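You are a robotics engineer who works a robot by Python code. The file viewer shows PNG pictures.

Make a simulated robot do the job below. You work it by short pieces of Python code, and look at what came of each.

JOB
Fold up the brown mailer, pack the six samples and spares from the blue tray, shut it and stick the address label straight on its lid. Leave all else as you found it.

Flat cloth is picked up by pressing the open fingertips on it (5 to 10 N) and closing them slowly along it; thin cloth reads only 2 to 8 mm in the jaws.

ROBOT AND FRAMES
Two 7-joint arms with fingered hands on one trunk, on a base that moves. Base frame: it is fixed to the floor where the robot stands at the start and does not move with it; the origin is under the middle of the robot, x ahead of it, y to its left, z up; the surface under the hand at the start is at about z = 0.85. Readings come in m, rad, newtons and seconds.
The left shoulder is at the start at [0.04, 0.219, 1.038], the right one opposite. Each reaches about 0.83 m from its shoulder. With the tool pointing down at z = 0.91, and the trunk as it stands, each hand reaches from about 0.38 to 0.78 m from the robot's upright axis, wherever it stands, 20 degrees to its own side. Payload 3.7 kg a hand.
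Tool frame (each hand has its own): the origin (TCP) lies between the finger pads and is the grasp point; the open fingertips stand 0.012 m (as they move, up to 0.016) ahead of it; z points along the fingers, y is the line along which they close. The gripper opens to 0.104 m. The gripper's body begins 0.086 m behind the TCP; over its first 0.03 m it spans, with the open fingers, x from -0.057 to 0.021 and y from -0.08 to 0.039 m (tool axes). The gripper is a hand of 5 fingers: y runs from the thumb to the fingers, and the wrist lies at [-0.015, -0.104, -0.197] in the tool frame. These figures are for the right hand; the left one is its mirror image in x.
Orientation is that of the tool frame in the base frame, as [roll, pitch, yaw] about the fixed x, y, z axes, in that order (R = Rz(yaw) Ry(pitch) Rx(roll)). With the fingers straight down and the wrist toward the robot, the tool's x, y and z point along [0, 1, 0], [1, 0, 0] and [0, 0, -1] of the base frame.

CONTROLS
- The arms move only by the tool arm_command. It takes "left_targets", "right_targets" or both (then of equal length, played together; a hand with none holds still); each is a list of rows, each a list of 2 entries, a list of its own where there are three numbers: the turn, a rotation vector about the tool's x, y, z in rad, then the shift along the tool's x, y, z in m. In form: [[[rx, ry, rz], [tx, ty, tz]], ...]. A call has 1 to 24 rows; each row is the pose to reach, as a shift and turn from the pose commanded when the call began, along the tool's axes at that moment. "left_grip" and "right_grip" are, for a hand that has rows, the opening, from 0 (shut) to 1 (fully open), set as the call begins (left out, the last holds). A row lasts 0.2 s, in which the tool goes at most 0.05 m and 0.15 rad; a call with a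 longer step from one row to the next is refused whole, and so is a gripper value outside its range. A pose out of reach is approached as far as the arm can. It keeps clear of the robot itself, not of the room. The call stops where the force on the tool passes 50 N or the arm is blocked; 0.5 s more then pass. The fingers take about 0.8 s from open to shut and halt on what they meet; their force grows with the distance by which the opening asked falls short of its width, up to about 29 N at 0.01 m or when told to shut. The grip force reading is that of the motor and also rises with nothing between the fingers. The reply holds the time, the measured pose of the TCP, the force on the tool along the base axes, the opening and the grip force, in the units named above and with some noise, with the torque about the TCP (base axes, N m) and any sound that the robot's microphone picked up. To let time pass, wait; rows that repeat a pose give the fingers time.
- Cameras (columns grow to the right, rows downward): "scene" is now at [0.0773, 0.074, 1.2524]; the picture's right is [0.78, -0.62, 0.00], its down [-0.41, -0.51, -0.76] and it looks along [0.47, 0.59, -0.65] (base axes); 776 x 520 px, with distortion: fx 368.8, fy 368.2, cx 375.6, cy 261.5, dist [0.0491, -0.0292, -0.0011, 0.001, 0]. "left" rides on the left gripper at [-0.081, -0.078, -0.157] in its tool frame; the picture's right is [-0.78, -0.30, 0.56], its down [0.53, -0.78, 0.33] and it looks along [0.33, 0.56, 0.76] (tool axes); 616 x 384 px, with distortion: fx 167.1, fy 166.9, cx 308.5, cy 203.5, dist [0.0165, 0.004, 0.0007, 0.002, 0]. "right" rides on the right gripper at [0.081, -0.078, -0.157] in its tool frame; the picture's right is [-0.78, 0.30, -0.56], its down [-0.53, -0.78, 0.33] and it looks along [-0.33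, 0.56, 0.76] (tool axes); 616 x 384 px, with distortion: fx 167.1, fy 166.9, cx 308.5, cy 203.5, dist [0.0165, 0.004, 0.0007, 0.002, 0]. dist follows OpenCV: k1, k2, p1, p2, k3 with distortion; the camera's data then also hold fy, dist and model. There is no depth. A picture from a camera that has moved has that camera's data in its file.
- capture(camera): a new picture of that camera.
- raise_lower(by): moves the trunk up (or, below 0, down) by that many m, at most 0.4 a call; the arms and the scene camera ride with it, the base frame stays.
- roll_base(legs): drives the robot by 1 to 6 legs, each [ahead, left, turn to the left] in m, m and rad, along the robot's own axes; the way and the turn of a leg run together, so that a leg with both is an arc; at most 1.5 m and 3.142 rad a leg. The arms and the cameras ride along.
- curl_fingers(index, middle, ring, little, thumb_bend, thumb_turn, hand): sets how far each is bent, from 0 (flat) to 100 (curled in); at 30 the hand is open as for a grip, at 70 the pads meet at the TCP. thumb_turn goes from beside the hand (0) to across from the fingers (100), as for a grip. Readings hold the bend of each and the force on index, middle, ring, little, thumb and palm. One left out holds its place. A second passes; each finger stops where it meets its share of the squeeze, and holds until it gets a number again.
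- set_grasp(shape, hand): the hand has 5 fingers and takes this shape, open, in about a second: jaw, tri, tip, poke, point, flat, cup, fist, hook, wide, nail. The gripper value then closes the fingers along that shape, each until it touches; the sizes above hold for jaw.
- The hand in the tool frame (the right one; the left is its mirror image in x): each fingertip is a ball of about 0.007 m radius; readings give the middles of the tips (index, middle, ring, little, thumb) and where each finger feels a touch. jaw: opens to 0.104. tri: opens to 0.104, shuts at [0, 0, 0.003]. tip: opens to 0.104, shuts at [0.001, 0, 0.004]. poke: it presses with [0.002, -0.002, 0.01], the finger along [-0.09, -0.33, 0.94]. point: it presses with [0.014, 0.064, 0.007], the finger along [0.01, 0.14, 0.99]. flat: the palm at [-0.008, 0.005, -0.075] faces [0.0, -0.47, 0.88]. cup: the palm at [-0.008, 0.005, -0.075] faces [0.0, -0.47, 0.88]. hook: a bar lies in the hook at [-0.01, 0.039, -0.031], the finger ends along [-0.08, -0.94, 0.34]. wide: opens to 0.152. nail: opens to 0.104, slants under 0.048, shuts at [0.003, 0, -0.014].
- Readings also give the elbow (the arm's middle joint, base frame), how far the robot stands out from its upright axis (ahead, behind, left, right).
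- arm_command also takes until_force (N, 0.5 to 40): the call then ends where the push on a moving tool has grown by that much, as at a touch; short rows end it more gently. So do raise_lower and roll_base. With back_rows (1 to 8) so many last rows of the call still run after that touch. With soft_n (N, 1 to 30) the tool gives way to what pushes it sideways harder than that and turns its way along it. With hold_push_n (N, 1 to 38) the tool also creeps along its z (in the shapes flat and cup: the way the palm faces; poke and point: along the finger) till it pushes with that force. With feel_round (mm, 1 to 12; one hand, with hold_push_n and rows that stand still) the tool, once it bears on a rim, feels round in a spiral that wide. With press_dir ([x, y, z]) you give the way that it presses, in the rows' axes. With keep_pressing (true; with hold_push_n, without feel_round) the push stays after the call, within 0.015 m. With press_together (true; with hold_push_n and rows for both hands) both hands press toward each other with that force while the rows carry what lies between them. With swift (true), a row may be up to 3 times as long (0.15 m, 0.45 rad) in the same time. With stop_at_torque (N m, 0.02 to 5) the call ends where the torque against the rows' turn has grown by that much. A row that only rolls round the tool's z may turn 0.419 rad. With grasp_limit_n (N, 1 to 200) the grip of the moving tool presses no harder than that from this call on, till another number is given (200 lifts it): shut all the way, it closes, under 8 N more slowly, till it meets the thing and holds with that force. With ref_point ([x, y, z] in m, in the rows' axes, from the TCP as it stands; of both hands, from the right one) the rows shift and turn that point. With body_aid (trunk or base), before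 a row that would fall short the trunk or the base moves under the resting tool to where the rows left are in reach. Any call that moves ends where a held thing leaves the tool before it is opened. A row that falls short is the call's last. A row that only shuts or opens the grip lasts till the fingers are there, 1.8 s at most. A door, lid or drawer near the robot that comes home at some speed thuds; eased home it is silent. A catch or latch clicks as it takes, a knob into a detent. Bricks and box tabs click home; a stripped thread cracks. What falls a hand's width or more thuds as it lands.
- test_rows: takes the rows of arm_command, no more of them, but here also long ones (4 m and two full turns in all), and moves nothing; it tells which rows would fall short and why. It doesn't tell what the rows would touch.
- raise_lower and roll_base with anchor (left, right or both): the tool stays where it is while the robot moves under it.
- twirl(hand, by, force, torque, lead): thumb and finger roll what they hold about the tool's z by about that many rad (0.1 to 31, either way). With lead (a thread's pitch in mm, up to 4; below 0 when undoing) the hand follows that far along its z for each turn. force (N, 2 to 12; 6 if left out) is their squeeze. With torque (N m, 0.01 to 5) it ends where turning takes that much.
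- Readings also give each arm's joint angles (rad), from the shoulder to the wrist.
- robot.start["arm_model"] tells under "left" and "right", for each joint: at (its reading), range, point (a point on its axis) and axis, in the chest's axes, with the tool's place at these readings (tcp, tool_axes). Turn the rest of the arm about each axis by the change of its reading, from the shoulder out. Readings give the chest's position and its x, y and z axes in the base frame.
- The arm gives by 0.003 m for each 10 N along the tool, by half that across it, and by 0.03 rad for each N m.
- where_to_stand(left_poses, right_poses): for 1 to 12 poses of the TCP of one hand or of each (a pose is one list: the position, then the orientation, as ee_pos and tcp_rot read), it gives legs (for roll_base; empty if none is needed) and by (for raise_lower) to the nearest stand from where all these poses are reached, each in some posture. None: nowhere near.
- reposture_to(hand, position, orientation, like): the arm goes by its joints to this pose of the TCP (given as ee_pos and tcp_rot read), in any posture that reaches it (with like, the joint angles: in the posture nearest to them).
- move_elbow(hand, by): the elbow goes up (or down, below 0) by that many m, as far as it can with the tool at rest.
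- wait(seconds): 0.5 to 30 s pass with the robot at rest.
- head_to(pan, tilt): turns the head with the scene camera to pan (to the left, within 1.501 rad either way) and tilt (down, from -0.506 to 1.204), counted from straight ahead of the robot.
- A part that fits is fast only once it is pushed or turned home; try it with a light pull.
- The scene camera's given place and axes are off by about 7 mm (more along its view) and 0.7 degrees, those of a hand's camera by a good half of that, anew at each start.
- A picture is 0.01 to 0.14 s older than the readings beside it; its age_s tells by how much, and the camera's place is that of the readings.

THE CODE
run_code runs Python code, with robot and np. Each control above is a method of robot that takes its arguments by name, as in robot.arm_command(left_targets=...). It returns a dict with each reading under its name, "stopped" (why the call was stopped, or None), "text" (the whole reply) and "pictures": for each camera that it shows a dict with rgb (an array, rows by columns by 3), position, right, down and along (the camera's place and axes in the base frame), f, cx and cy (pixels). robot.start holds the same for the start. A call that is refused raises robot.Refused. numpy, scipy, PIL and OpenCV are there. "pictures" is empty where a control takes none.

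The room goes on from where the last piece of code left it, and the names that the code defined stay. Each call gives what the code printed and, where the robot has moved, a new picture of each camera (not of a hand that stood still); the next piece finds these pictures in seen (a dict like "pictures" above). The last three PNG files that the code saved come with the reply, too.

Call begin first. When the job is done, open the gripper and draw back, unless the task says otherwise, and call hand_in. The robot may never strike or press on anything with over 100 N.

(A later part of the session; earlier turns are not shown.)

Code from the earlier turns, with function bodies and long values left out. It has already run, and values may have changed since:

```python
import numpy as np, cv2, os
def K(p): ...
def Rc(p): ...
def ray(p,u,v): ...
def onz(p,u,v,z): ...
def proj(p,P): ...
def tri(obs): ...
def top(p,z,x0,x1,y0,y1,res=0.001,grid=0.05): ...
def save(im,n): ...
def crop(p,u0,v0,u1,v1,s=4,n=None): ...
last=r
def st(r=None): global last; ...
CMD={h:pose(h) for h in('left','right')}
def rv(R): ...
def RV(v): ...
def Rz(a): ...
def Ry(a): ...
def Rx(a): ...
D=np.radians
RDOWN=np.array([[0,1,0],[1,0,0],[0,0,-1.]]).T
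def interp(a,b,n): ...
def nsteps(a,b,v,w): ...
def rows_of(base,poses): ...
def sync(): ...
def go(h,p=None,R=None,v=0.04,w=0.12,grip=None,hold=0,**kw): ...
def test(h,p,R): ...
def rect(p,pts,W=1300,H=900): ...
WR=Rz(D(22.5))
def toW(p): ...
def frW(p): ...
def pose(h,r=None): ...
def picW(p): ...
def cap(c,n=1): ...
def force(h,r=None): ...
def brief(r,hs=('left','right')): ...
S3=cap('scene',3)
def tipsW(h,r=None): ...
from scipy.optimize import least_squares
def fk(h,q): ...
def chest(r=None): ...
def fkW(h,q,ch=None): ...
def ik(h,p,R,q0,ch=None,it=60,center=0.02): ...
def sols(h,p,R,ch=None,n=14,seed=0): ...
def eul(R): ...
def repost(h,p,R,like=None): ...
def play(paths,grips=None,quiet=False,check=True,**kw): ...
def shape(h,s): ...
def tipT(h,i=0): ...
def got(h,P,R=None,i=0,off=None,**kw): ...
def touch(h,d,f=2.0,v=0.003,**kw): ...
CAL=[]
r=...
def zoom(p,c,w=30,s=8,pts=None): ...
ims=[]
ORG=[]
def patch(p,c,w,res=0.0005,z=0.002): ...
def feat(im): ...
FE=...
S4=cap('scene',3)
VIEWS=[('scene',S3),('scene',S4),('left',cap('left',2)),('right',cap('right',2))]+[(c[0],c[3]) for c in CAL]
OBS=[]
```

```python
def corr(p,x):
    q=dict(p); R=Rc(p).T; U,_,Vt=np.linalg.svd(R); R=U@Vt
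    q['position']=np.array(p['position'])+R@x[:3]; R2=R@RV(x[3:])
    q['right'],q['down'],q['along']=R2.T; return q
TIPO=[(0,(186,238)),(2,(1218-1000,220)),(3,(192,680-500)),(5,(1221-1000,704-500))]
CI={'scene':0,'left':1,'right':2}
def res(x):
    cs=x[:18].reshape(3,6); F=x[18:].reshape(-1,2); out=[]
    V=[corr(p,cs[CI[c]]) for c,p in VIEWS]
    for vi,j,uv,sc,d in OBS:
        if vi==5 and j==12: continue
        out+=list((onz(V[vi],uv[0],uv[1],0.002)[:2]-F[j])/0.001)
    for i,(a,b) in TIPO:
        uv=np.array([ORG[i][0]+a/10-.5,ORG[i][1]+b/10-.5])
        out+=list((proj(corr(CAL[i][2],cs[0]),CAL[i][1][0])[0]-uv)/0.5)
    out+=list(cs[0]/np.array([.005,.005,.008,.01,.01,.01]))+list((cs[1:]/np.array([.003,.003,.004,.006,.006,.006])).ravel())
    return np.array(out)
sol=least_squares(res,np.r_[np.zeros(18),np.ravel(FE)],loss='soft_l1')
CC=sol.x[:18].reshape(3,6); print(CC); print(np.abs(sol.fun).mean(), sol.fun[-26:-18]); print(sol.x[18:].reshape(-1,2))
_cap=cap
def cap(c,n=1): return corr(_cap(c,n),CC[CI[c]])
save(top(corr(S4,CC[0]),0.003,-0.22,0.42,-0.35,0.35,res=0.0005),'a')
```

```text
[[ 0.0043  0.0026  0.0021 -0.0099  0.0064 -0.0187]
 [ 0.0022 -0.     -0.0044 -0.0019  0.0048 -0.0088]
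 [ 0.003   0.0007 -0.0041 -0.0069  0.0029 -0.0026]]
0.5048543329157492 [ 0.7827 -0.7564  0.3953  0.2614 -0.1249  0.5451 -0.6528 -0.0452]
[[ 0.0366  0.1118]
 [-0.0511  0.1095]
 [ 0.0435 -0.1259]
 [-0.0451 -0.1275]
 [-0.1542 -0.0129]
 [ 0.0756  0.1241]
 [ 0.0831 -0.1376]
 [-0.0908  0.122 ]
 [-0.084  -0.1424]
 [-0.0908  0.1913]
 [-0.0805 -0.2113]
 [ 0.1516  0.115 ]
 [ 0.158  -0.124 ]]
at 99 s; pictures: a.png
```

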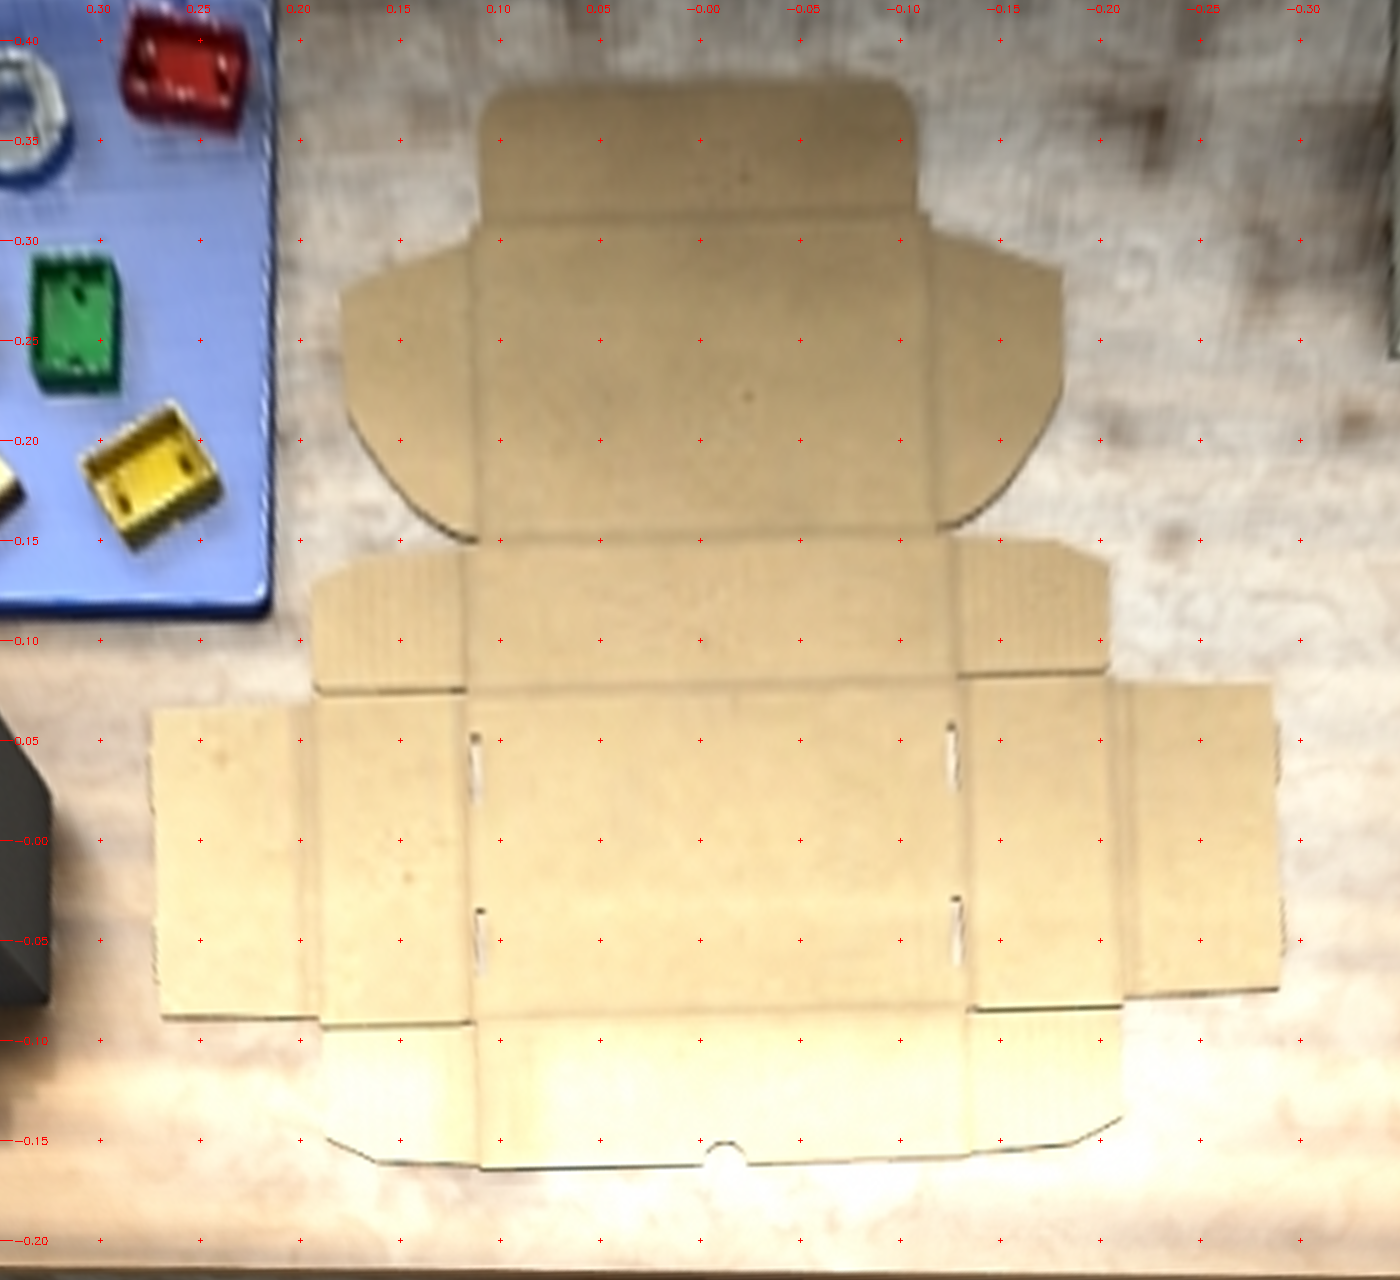

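```python
go('left',[-0.1,0.35,0.3],quiet=True)
Rs=Ry(D(15))@Rz(D(90))@RDOWN
r=go('right',[-0.22,-0.0,0.44],Rs)
r=st(robot.head_to(pan=0,tilt=0.35))
ims=[]
for s,g in [('jaw',1),('jaw',0.2),('nail',0.45),('nail',0.2),('tip',0.2),('poke',None)]:
    r=st(robot.set_grasp(shape=s,hand='right'))
    if g is not None: r=go('right',grip=g,hold=2,quiet=True)
    p=cap('scene',2); im=p['rgb'].copy()
    uv=proj(p,tipsW('right'))
    print(s,g,r['right_bend'],r['right_fingertips'])
    c=proj(p,pose('right')[0])[0].astype(int)
    u0,v0=c[0]-115,c[1]-160
    z=cv2.resize(im[v0:v0+200,u0:u0+230],None,fx=2.6,fy=2.6,interpolation=cv2.INTER_CUBIC)
    z=(255*(z/255.)**0.6).astype(np.uint8)
    for u,v in uv: cv2.circle(z,(int((u-u0+.5)*2.6),int((v-v0+.5)*2.6)),2,(255,0,0),-1)
    ims.append(z)
save(np.vstack([np.hstack(ims[:3]),np.hstack(ims[3:])]),'a')
print(p['position'],pose('right')[0])
```

```text
R p [-0.2206  0.0001  0.4437] F [0.2 0.6 0.4] gap 0.0 ff [0.1, 0.1, 0.0, 0.1, 0.0, 0.0]
jaw 1 [30.0, 30.0, 30.0, 31.0, 33.0, 97.0] [[0.007, 0.059, 0.0031], [-0.0111, 0.0589, 0.0041], [-0.028, 0.0597, 0.0009], [-0.0429, 0.0568, -0.0181], [0.0, -0.0591, 0.002]]
jaw 0.2 [63.0, 62.0, 62.0, 61.0, 61.0, 100.0] [[0.0059, 0.0169, 0.0039], [-0.011, 0.0183, 0.0035], [-0.0279, 0.0177, 0.0008], [-0.0433, 0.0207, -0.0116], [-0.001, -0.017, 0.0023]]
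nail 0.45 [60.0, 93.0, 95.0, 96.0, 39.0, 100.0] [[0.0005, 0.0308, -0.0146], [-0.0088, -0.0037, -0.0469], [-0.0247, -0.0067, -0.0547], [-0.0365, -0.0077, -0.062], [0.0008, -0.0305, -0.0139]]
nail 0.2 [72.0, 93.0, 95.0, 96.0, 50.0, 100.0] [[0.0029, 0.0177, -0.0134], [-0.0088, -0.0037, -0.0469], [-0.0243, -0.0073, -0.0556], [-0.0373, -0.0091, -0.0626], [0.002, -0.0185, -0.0145]]
tip 0.2 [61.0, 93.0, 95.0, 96.0, 62.0, 100.0] [[0.0002, 0.0172, 0.0048], [-0.0088, -0.0037, -0.0469], [-0.025, -0.0073, -0.0552], [-0.0364, -0.007, -0.0612], [0.0002, -0.0181, 0.0031]]
poke None [68.0, 91.0, 92.0, 92.0, 100.0, 94.0] [[0.0019, 0.0038, 0.0043], [-0.0102, -0.0043, -0.044], [-0.0251, -0.0075, -0.0511], [-0.0377, -0.0077, -0.0562], [0.0111, -0.0006, -0.0369]]
[-0.4461 -0.0004  0.5887] [-0.2206 -0.0011  0.4437]
at 122 s; pictures: scene, right, left, a.png
```

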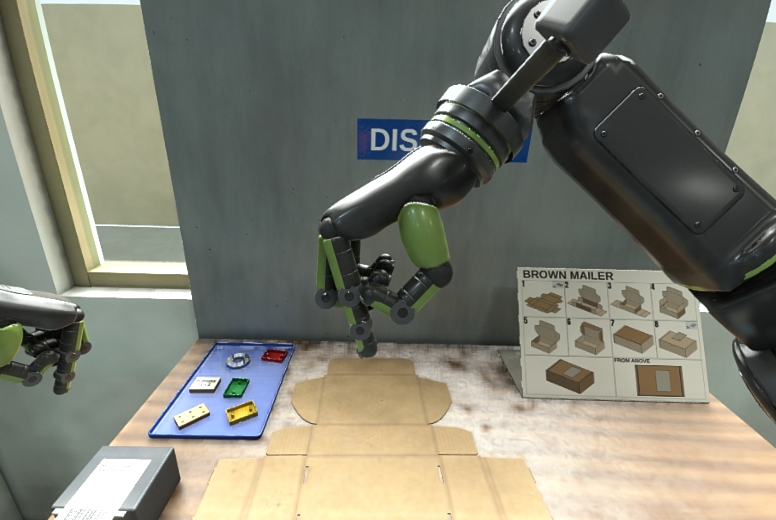

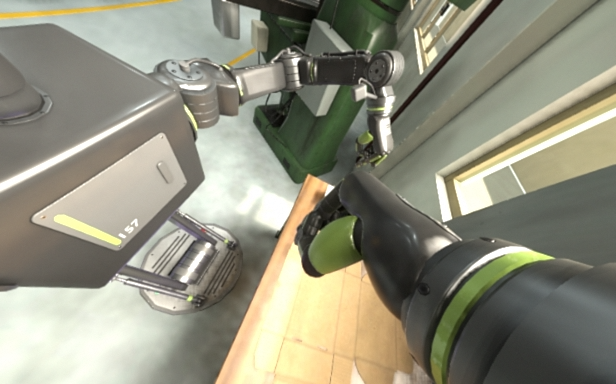

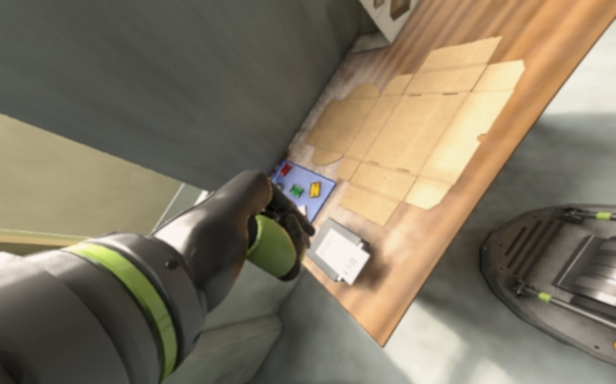

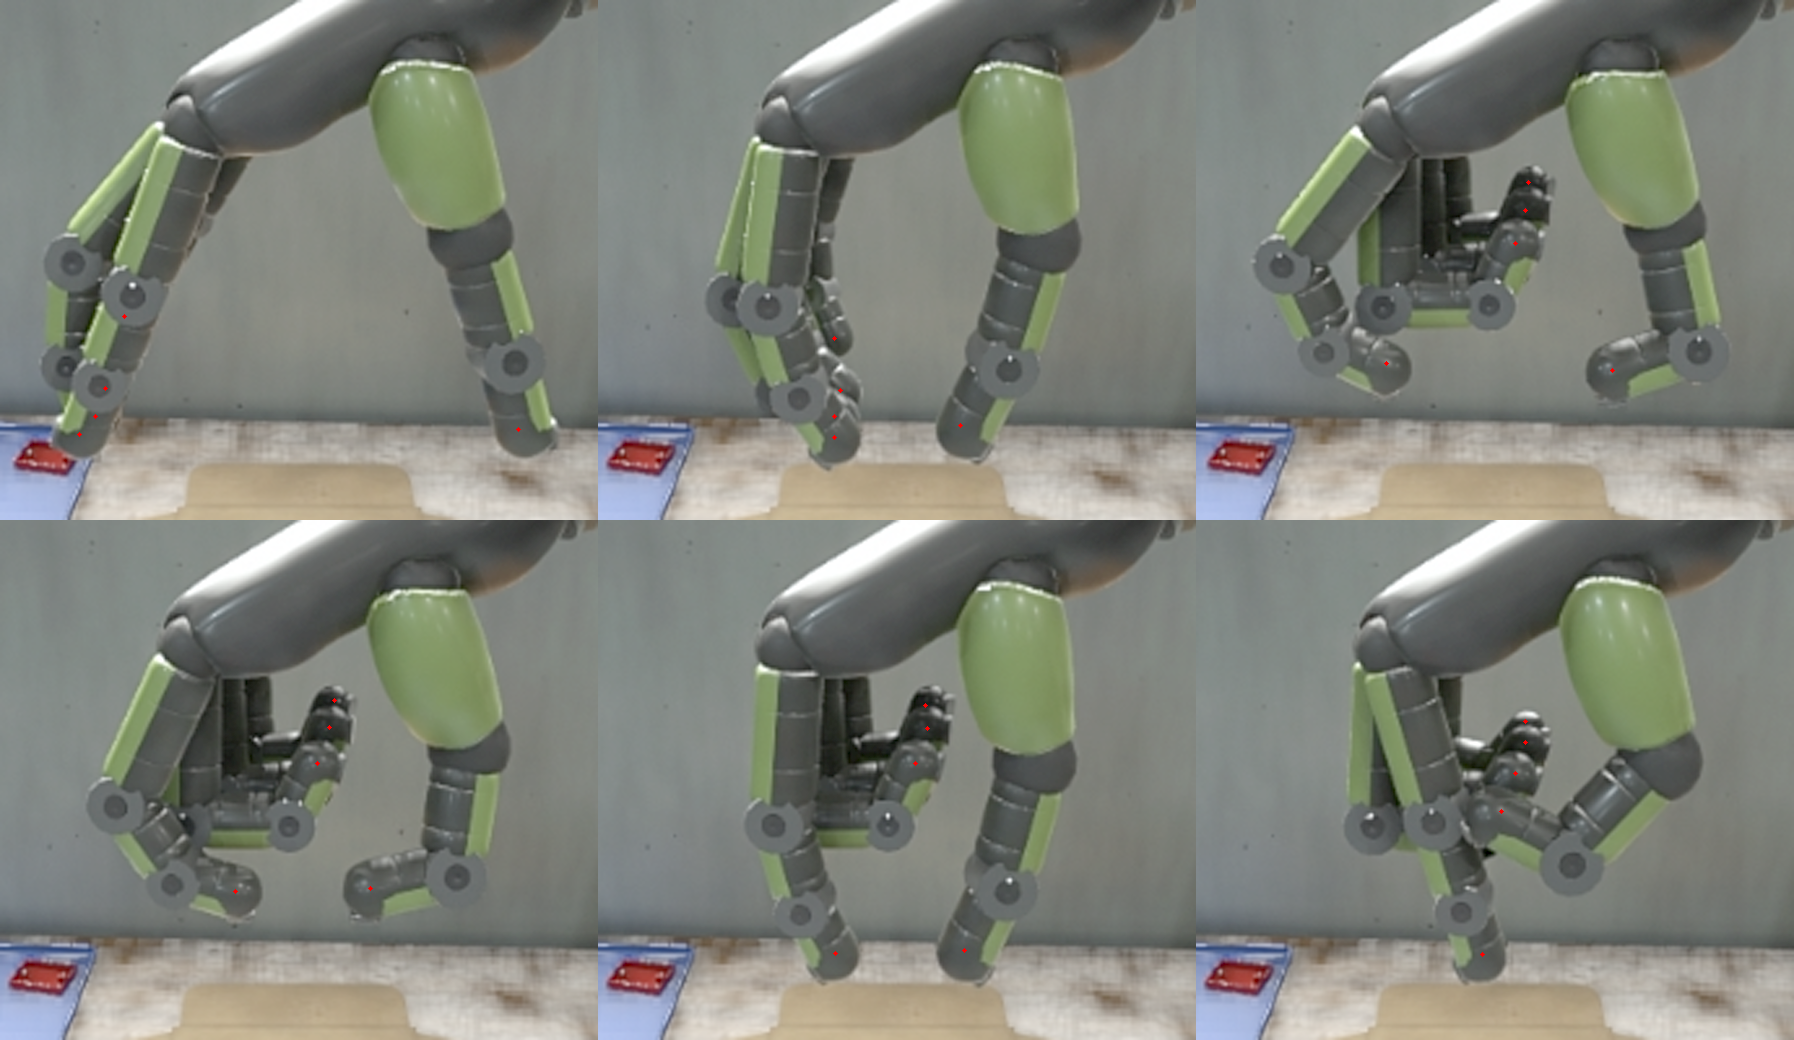

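```python
BX=dict(x=-0.0040,y=-0.0080,a=D(1.55))
def BR(): return Rz(BX['a'])
def B2W(p): return np.array(p,float)@BR().T+[BX['x'],BX['y'],0]
def W2B(p): return (np.array(p,float)-[BX['x'],BX['y'],0])@BR()
A_,B_=0.082,0.1245; HF=0.076; HB=0.075; LL=0.159; TK=0.068; HS=0.075; RM=0.008; HI=0.072; ZH=0.0015
# name:(parent, hinge point, hinge axis, polygon) in the flat blank
PAN={'base':(None,None,None,[(-A_,-B_),(A_,-B_),(A_,B_),(-A_,B_)]),
 'F':('base',(-A_,0),(0,1,0),[(-A_,-.1225),(-A_-HF,-.1225),(-A_-HF,.1225),(-A_,.1225)]),
 'B':('base',(A_,0),(0,-1,0),[(A_,-.1225),(A_+HB,-.1225),(A_+HB,.1225),(A_,.1225)]),
 'L':('B',(A_+HB,0),(0,-1,0),[(A_+HB,-.114),(A_+HB+LL,-.114),(A_+HB+LL,.114),(A_+HB,.114)]),
 'T':('L',(A_+HB+LL,0),(0,-1,0),[(A_+HB+LL+a,b) for a,b in [(0,-.109),(TK-.015,-.109),(TK,-.095),(TK,.095),(TK-.015,.109),(0,.109)]])}
for n,s in(('l',1),('r',-1)):
    PAN['Fe'+n]=('F',(0,.1225*s),(s,0,0),[(-A_-a,b*s) for a,b in [(.002,.1225),(.002,.199),(.058,.199),(.071,.174),(.074,.1225)]])
    PAN['Be'+n]=('B',(0,.1225*s),(s,0,0),[(A_+a,b*s) for a,b in [(.002,.1225),(.002,.199),(.056,.199),(.069,.174),(.072,.1225)]])
    PAN['S'+n]=('base',(0,B_*s),(s,0,0),[(-A_,B_*s),(-A_,(B_+HS)*s),(A_,(B_+HS)*s),(A_,B_*s)])
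    PAN['R'+n]=('S'+n,(0,(B_+HS)*s),(s,0,0),[(-.078,(B_+HS)*s),(-.078,(B_+HS+RM)*s),(.078,(B_+HS+RM)*s),(.078,(B_+HS)*s)])
    PAN['I'+n]=('R'+n,(0,(B_+HS+RM)*s),(s,0,0),[(-.078,(B_+HS+RM)*s),(-.077,(B_+HS+RM+HI)*s),(.077,(B_+HS+RM+HI)*s),(.078,(B_+HS+RM)*s)])
    PAN['W'+n]=('L',(0,.114*s),(s,0,0),[(A_+HB+a,b*s) for a,b in [(.002,.114),(.006,.13),(.025,.155),(.066,.18),(.127,.18),(.150,.114)]])
def xf(n,ang):
    par,pt,ax,_=PAN[n]
    if par is None: return np.eye(3),np.zeros(3)
    R,t=xf(par,ang); c=np.array([pt[0],pt[1],ZH]); Ri=RV(np.array(ax)*D(ang.get(n,0)))
    return R@Ri,t+R@(c-Ri@c)
def ptB(n,ang,xy,off=0):
    R,t=xf(n,ang); return R@np.array([xy[0],xy[1],ZH+off])+t
def poly(n,ang): return B2W([ptB(n,ang,q) for q in PAN[n][3]])
def view(p,ang=None,box=None,s=2,names=None,pts=None,gamma=1.0):
    H,W=p['rgb'].shape[:2]; u0,v0,u1,v1=box or (0,0,W,H)
    z=cv2.resize(p['rgb'][v0:v1,u0:u1],None,fx=s,fy=s,interpolation=cv2.INTER_CUBIC)
    if gamma!=1: z=(255*(z/255.)**gamma).astype(np.uint8)
    f=lambda uv:((uv-[u0,v0]+.5)*s).astype(np.int32)
    if ang is not None:
        for n in names or PAN:
            P=poly(n,ang); P=np.vstack([np.linspace(P[i],P[(i+1)%len(P)],6) for i in range(len(P))]); uv=proj(p,P)
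            if (uv>-900).all(): cv2.polylines(z,[f(uv)],True,(0,90,255),1,cv2.LINE_AA)
    if pts is not None:
        for q in f(proj(p,pts)): cv2.circle(z,(int(q[0]),int(q[1])),3,(255,0,0),-1)
    return z
shape('right','nail'); go('right',grip=0.45,hold=2,quiet=True)
r=st(robot.curl_fingers(index=95,hand='right')); print(r['right_bend'],r['right_fingertips'])
save(view(cap('scene'),None,(260,180,500,390),4,gamma=0.6),'a')
go('right',[-0.2,-0.3,0.3],Rz(D(20))@RDOWN)
r=st(robot.head_to(pan=0,tilt=0.8))
save(view(cap('scene'),{},(190,150,570,380),4),'b')
```

```text
[84.0, 93.0, 95.0, 96.0, 39.0, 100.0] [[0.006, -0.002, -0.0302], [-0.008, -0.0041, -0.0469], [-0.0249, -0.0065, -0.0551], [-0.0362, -0.0096, -0.0609], [0.0008, -0.031, -0.0145]]
  R p [-0.2012 -0.2993  0.2998] F [-0.3 -0.5 -1.1] gap 0.0252 ff [0.0, 0.0, 0.1, 0.0, 0.0, 0.0]
at 131 s; pictures: scene, right, a.png, b.png
```

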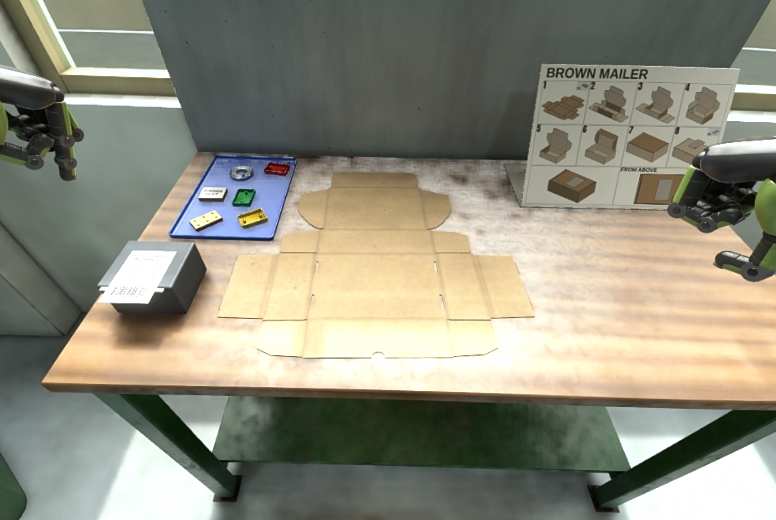

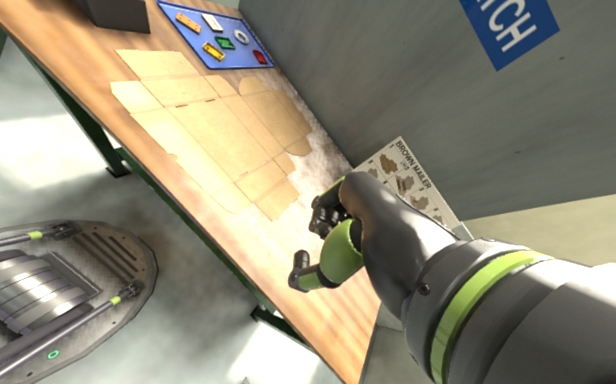

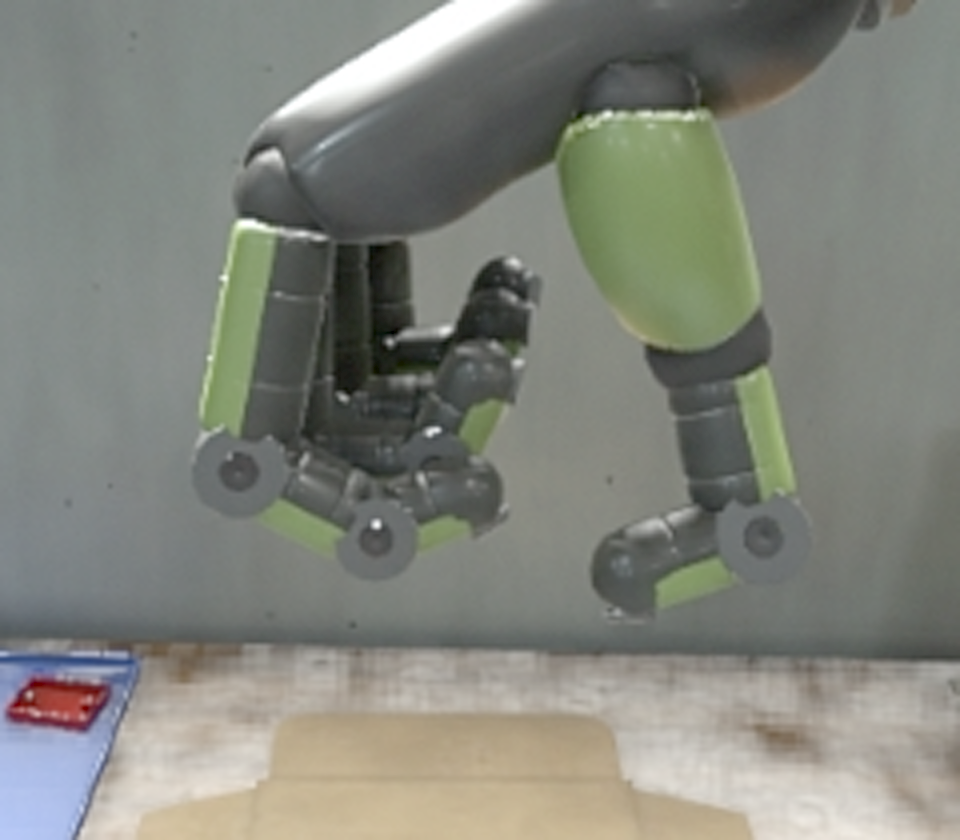

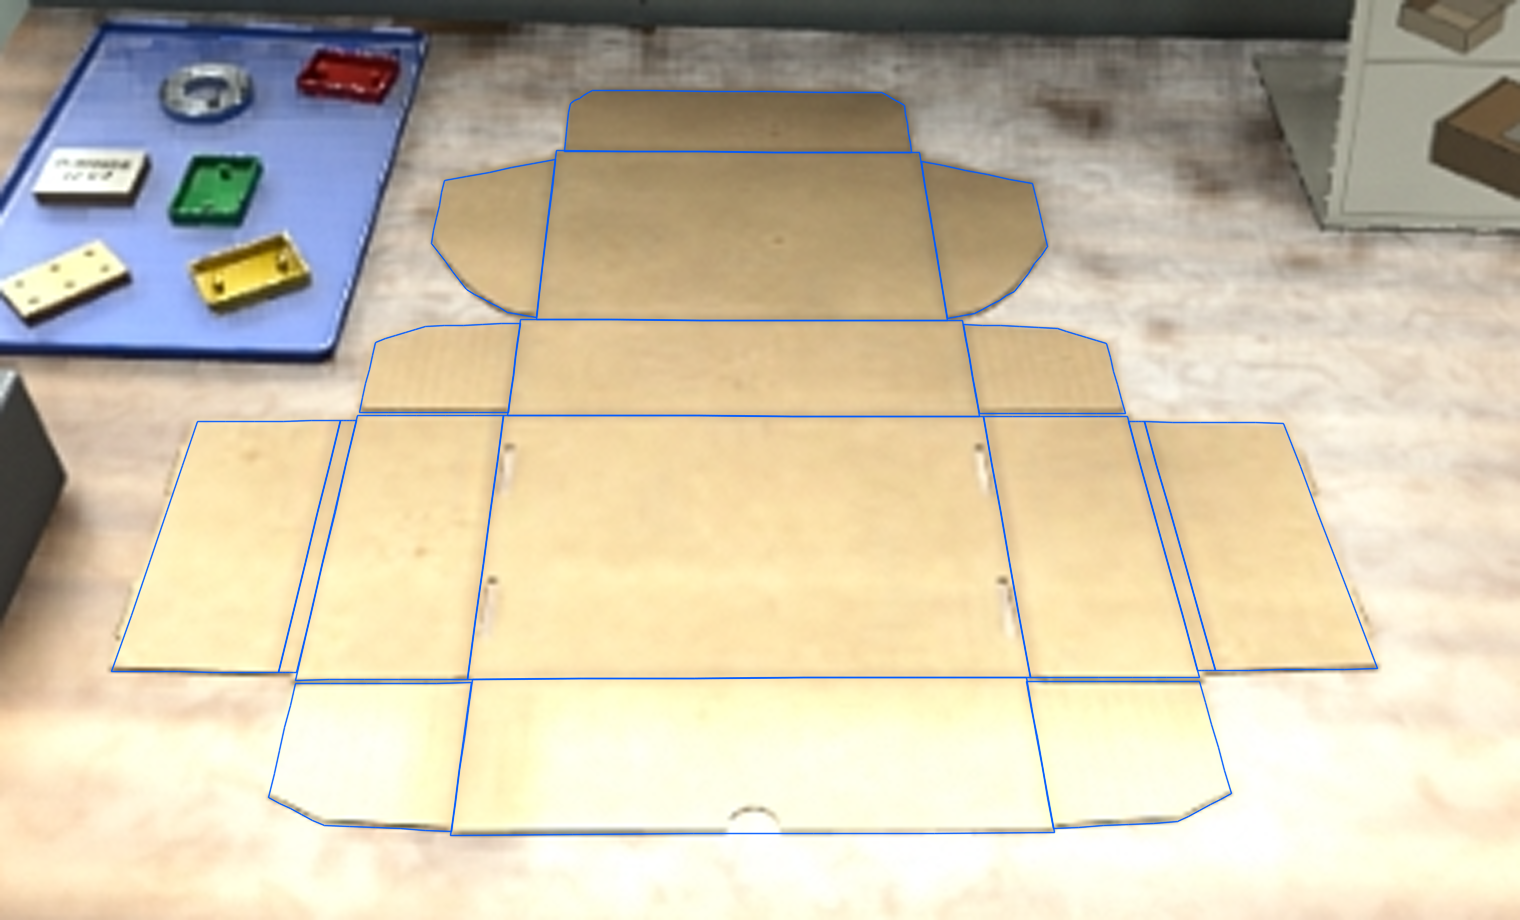

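```python
def HR(h,yaw=0,pitch=0,roll=0):
    # yaw>0 turns the hand inward, pitch>0 tips the fingers up/forward; in blank axes
    s=1 if h=='right' else -1
    return BR()@Rz(D(yaw*s))@Ry(D(-pitch))@Rx(D(roll*s))@RDOWN
def press(h,n=8,**kw):
    r=st(robot.arm_command(**{h+'_targets':[[[0,0,0],[0,0,0]]]*8},hold_push_n=n,keep_pressing=True,**kw)); CMD[h]=pose(h); brief(r,[h]); return r
def tb(h,i=0): return W2B(tipsW(h)[i])
got('left',B2W([0.01,0.06,0.04]),HR('left',70),quiet=True)
touch('left',[0,0,-0.04],2,quiet=True)
press('left',8,press_dir=[0,0,1])
RT=HR('right',0,4)
got('right',B2W([-0.178,-0.045,0.10]),RT,i=4,quiet=True)
got('right',B2W([-0.178,-0.045,0.025]),RT,i=4,quiet=True)
r=touch('right',[0,0,-0.025],2,v=0.002)
print(tb('right',4),r.get('right_touch'),r['right_fingertips'])
```

```text
L p [0.0035 0.0523 0.0135] F [-1.3  0.5 10. ] gap 0.0003 ff [9.7, 0.1, 0.0, 0.0, 0.0, 0.1]
  R p [-0.149  -0.0572 -0.0039] F [-0.5 -0.2  0.8] gap 0.0252 ff [0.0, 0.1, 0.0, 0.1, 0.2, 0.1]
  STOPPED: stopped in row 10 (right hand): the force on the tool changed by as much as was asked; the commanded pose now lies on the row's line, as far along as the tool got
[-0.178  -0.0454  0.0094] None [[0.0048, -0.0119, -0.0501], [-0.008, -0.0041, -0.0469], [-0.0249, -0.0065, -0.0551], [-0.0362, -0.0096, -0.0609], [-0.0001, -0.0307, -0.0155]]
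at 146 s; pictures: scene, right, left
```

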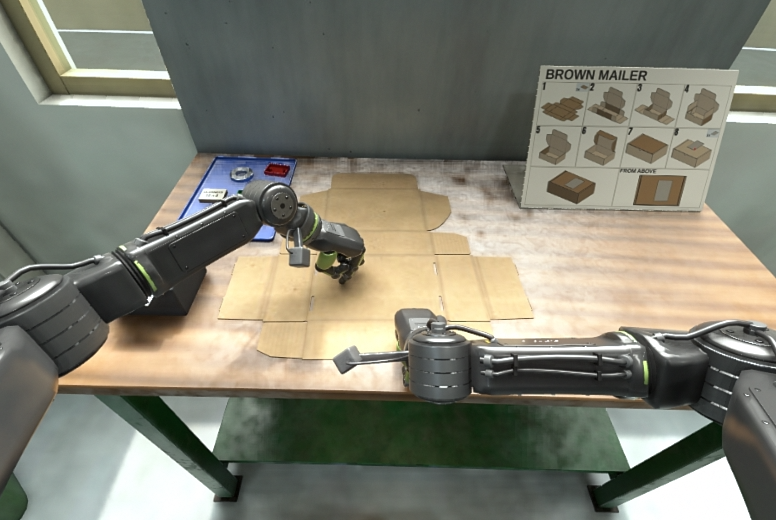

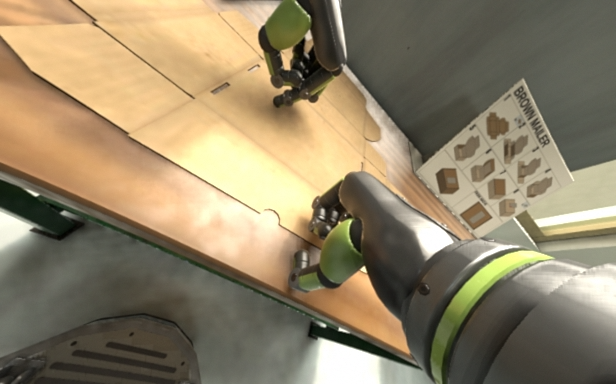

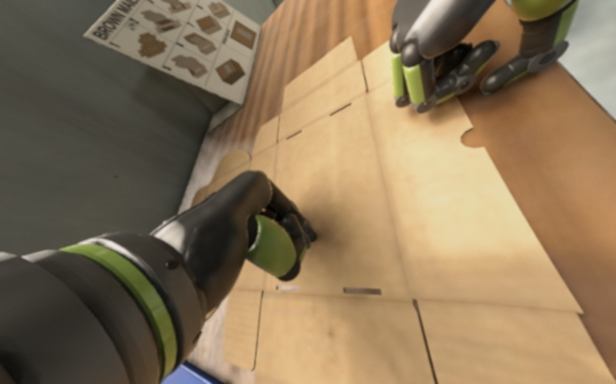

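```python
def mf(h):
    k=h+'_mean force'
    return BR().T@WR.T@np.array(last[k] if k in last else last[h+'_ft_force'])
def stepB(h,P,i,off,R=None,hold=3,v=0.004,**kw):
    r=got(h,B2W(P),R,off=off,v=v,hold=hold,quiet=True,**kw)
    print(np.array(P),'->',tb(h,i),'F',mf(h).round(1),r[h+'_finger forces'],r.get(h+'_touch'),r['stopped'] or ''); return r
OT=tipT('right',4)
for x in (-0.168,-0.165,-0.163,-0.161,-0.159):
    stepB('right',[x,-0.045,0.0088],4,OT)
    if mf('right')[0]<-5: break
save(view(cap('left'),None,(380,20,600,170),5),'a')
```

```text
[-0.168  -0.045   0.0088] -> [-0.1682 -0.0441  0.01  ] F [0.  0.  1.8] [0.1, 0.1, 0.1, 0.0, 1.5, 0.0] [None, None, None, None, [-0.0024, -0.0262, -0.0065]] 
[-0.165  -0.045   0.0088] -> [-0.1644 -0.0437  0.0083] F [-0.9  0.1  2.6] [0.1, 0.0, 0.0, 0.0, 2.4, 0.1] [None, None, None, None, [-0.0029, -0.0254, -0.0056]] 
[-0.163  -0.045   0.0088] -> [-0.1635 -0.0441  0.0091] F [-0.1  0.1  0.4] [0.1, 0.0, 0.0, 0.0, 1.4, 0.0] [None, None, None, None, [-0.0026, -0.0261, -0.0056]] 
[-0.161  -0.045   0.0088] -> [-0.1617 -0.0434  0.0092] F [-1.2 -0.2  3. ] [0.0, 0.0, 0.1, 0.0, 3.5, 0.0] [None, None, None, None, [-0.0023, -0.0259, -0.0072]] 
[-0.159  -0.045   0.0088] -> [-0.1601 -0.0443  0.0079] F [-3.5 -0.3  3.9] [0.0, 0.0, 0.0, 0.1, 5.8, 0.0] [None, None, None, None, [-0.0021, -0.0271, -0.0071]]
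at 154 s; pictures: scene, right, left, a.png
```

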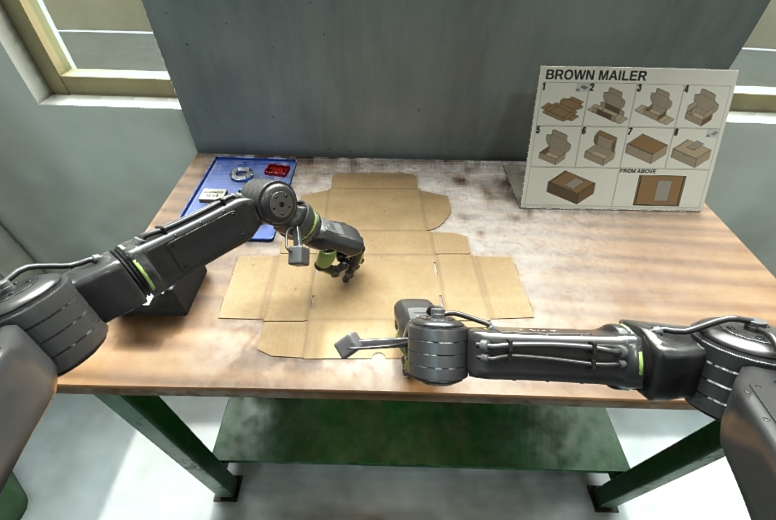

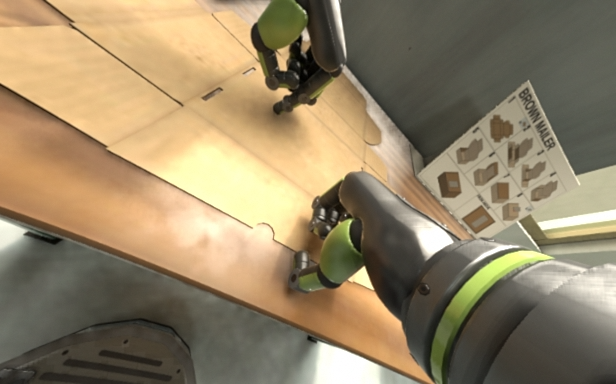

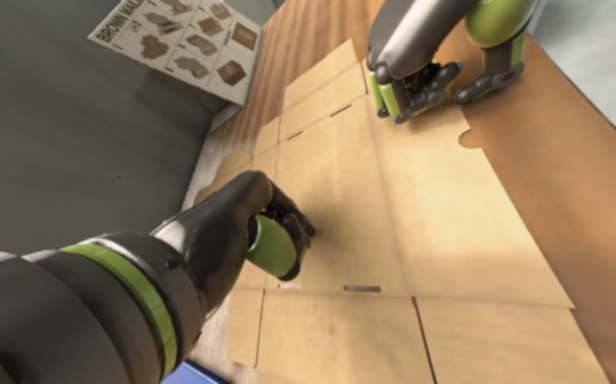

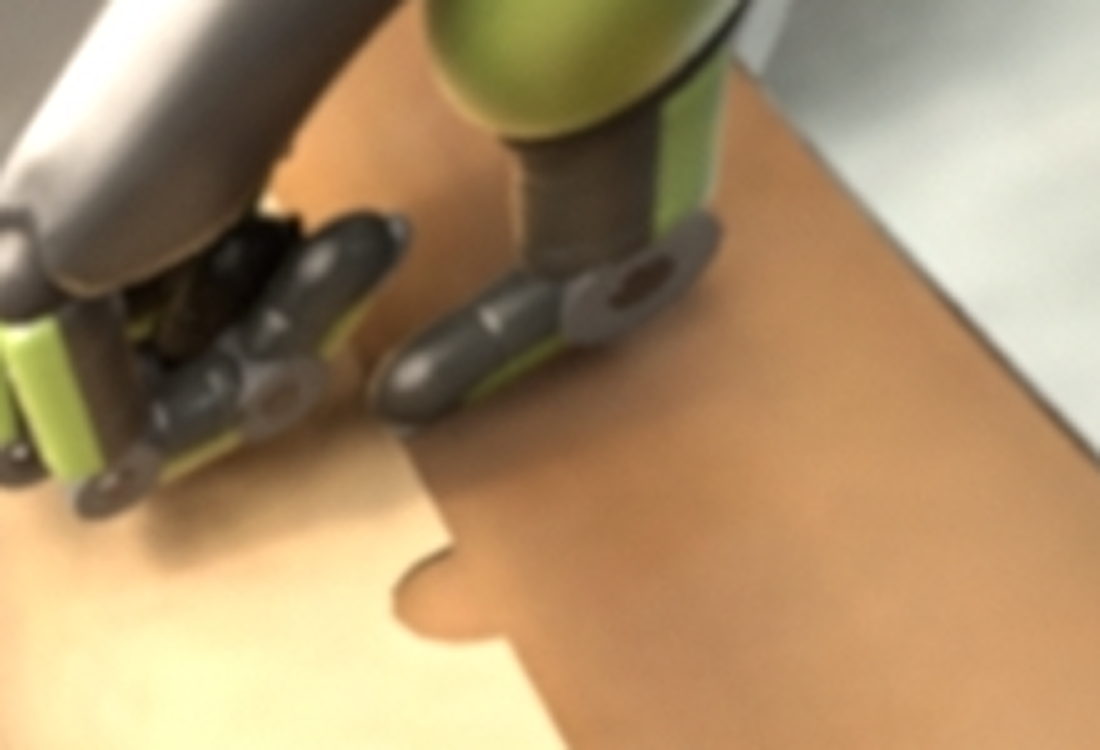

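```python
def arcF(th,rad,dz=0.0073,y=-0.045): return [-A_-rad*np.cos(D(th)),y,ZH+rad*np.sin(D(th))+dz]
for th in (3,7,12,20):
    stepB('right',arcF(th,0.0765),4,OT,v=0.002)
save(view(cap('left'),None,(380,0,616,200),5),'a')
```

```text
[-0.1584 -0.045   0.0128] -> [-0.1592 -0.0442  0.0123] F [-1.5  0.  -0.2] [0.0, 0.0, 0.1, 0.0, 1.0, 0.1] [None, None, None, None, [-0.003, -0.0273, -0.0061]] 
[-0.1579 -0.045   0.0181] -> [-0.1598 -0.0453  0.0166] F [-0.3 -0.2  0.1] [0.0, 0.0, 0.0, 0.0, 0.0, 0.1] None 
[-0.1568 -0.045   0.0247] -> [-0.1571 -0.0443  0.0241] F [-0.  -0.3  0.1] [0.0, 0.1, 0.0, 0.1, 0.0, 0.0] None 
[-0.1539 -0.045   0.035 ] -> [-0.1543 -0.0434  0.0332] F [-0.  -0.2  0. ] [0.0, 0.1, 0.0, 0.1, 0.1, 0.0] None
at 161 s; pictures: scene, right, left, a.png
```

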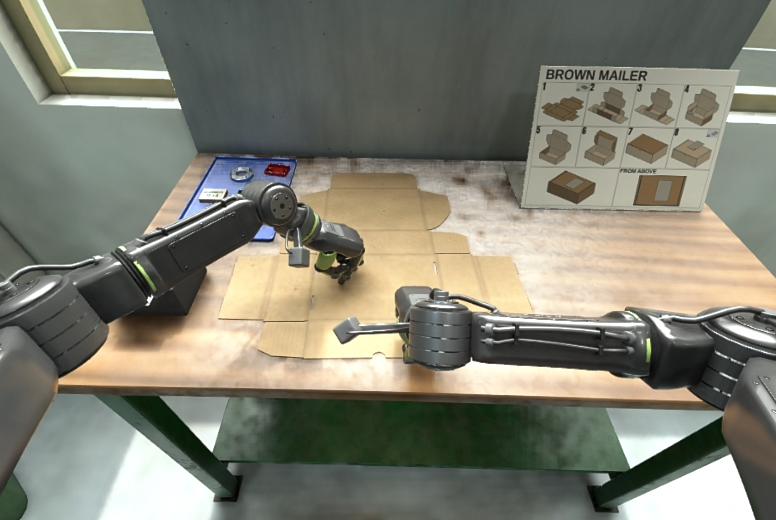

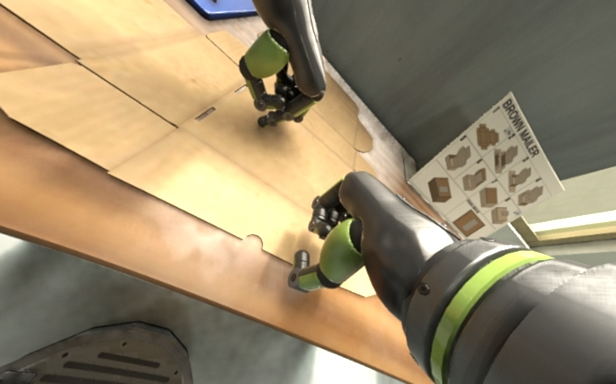

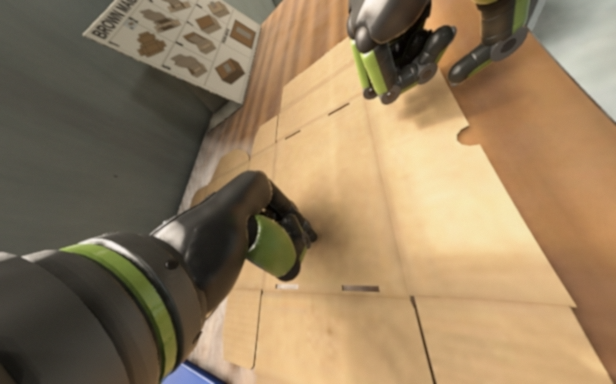

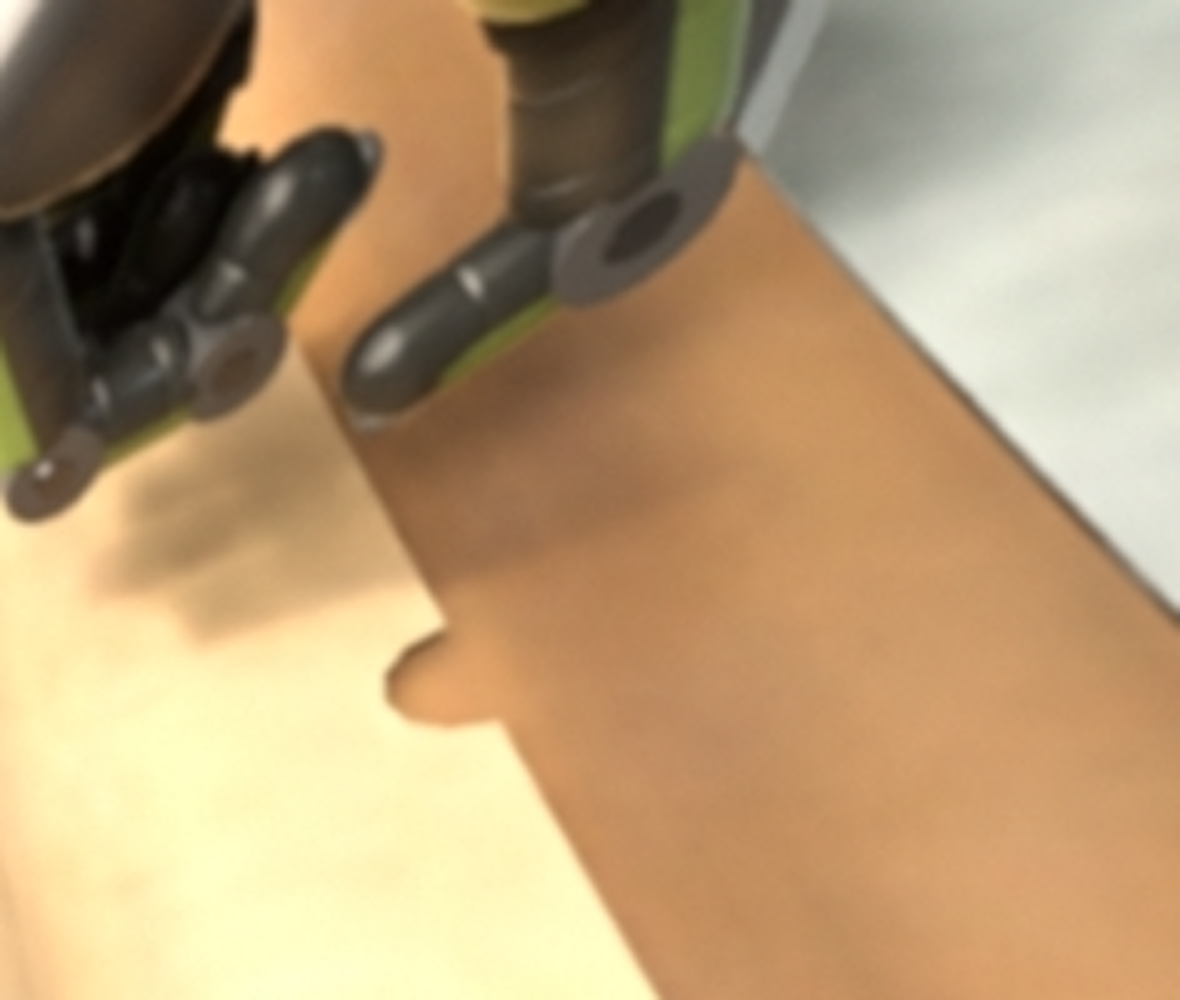

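```python
REF=corr(S4,CC[0]); BX0=dict(BX)
def patchB(p,c,w,bx,res=0.0005,z=0.002):
    n=int(round(w/res)); k=np.arange(n,-n-1,-1)*res
    X,Y=np.meshgrid(c[0]+k,c[1]+k,indexing='ij')
    P=np.stack([X.ravel(),Y.ravel(),np.full(X.size,z)],1)@Rz(bx['a']).T+[bx['x'],bx['y'],0]
    uv=proj(p,P).astype(np.float32)
    return cv2.remap(p['rgb'],uv[:,0].reshape(X.shape),uv[:,1].reshape(X.shape),cv2.INTER_CUBIC)
SLOTS=[(.044,.119),(-.044,.119),(.044,-.119),(-.044,-.119)]
FLAT=SLOTS+[(.082,.135),(.082,-.135),(-.082,.135),(-.082,-.135),(.157,.12),(.157,-.12),(-.08,.2),(-.08,-.2)]
def locate(p,fe=FLAT,s=0.015,thr=0.65,upd=True):
    a=[];b=[]
    for f in fe:
        T=feat(patchB(REF,f,0.024,BX0))[8:-8,8:-8]; I=feat(patchB(p,f,0.024+s,BX))[8:-8,8:-8]
        m=cv2.matchTemplate(I,T,cv2.TM_CCOEFF_NORMED); _,sc,_,loc=cv2.minMaxLoc(m)
        d=-(np.array([loc[1],loc[0]])-round(s/0.0005))*0.0005
        if sc>thr: a.append(f); b.append(B2W([f[0]+d[0],f[1]+d[1],0])[:2])
    a=np.array(a);b=np.array(b)
    if len(a)<2: print('too few',len(a)); return
    fn=lambda x:((a@Rz(x[2])[:2,:2].T+x[:2]-b)*1000).ravel()
    so=least_squares(fn,[BX['x'],BX['y'],BX['a']],loss='soft_l1')
    print('n',len(a),'pose',so.x[:2],np.degrees(so.x[2]).round(2),'res',np.abs(so.fun).max().round(1))
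    if upd: BX.update(x=so.x[0],y=so.x[1],a=so.x[2])
def up(h,d,**kw): return go(h,CMD[h][0]+[0,0,d],quiet=True,**kw)
sync(); up('left',0.05); up('right',0.03)
locate(cap('scene',2))
shape('left','jaw'); go('left',grip=0.8,hold=2,quiet=True)
print(last['left_fingertips'])
go('left',B2W([0.03,0.02,0.04]),HR('left',80),quiet=True)
touch('left',[0,0,-0.04],2,quiet=True)
r=press('left',14); print([tb('left',i) for i in range(5)])
```

```text
n 6 pose [-0.0021 -0.0079] 2.0 res 0.8
[[-0.0065, 0.0479, 0.0038], [0.0102, 0.0475, 0.0039], [0.028, 0.0494, -0.0002], [0.0422, 0.0465, -0.0138], [-0.0003, -0.0496, 0.0027]]
  L p [0.0277 0.0133 0.0134] F [-2.9  2.9 15. ] gap 0.0816 ff [0.1, 11.2, 0.0, 0.0, 3.8, 0.1]
[array([ 0.0323, -0.0282,  0.0105]), array([ 0.0503, -0.0256,  0.0103]), array([ 0.0665, -0.0238,  0.0145]), array([ 0.0801, -0.0191,  0.0285]), array([0.0218, 0.0689, 0.0098])]
at 171 s; pictures: scene, right, left
```

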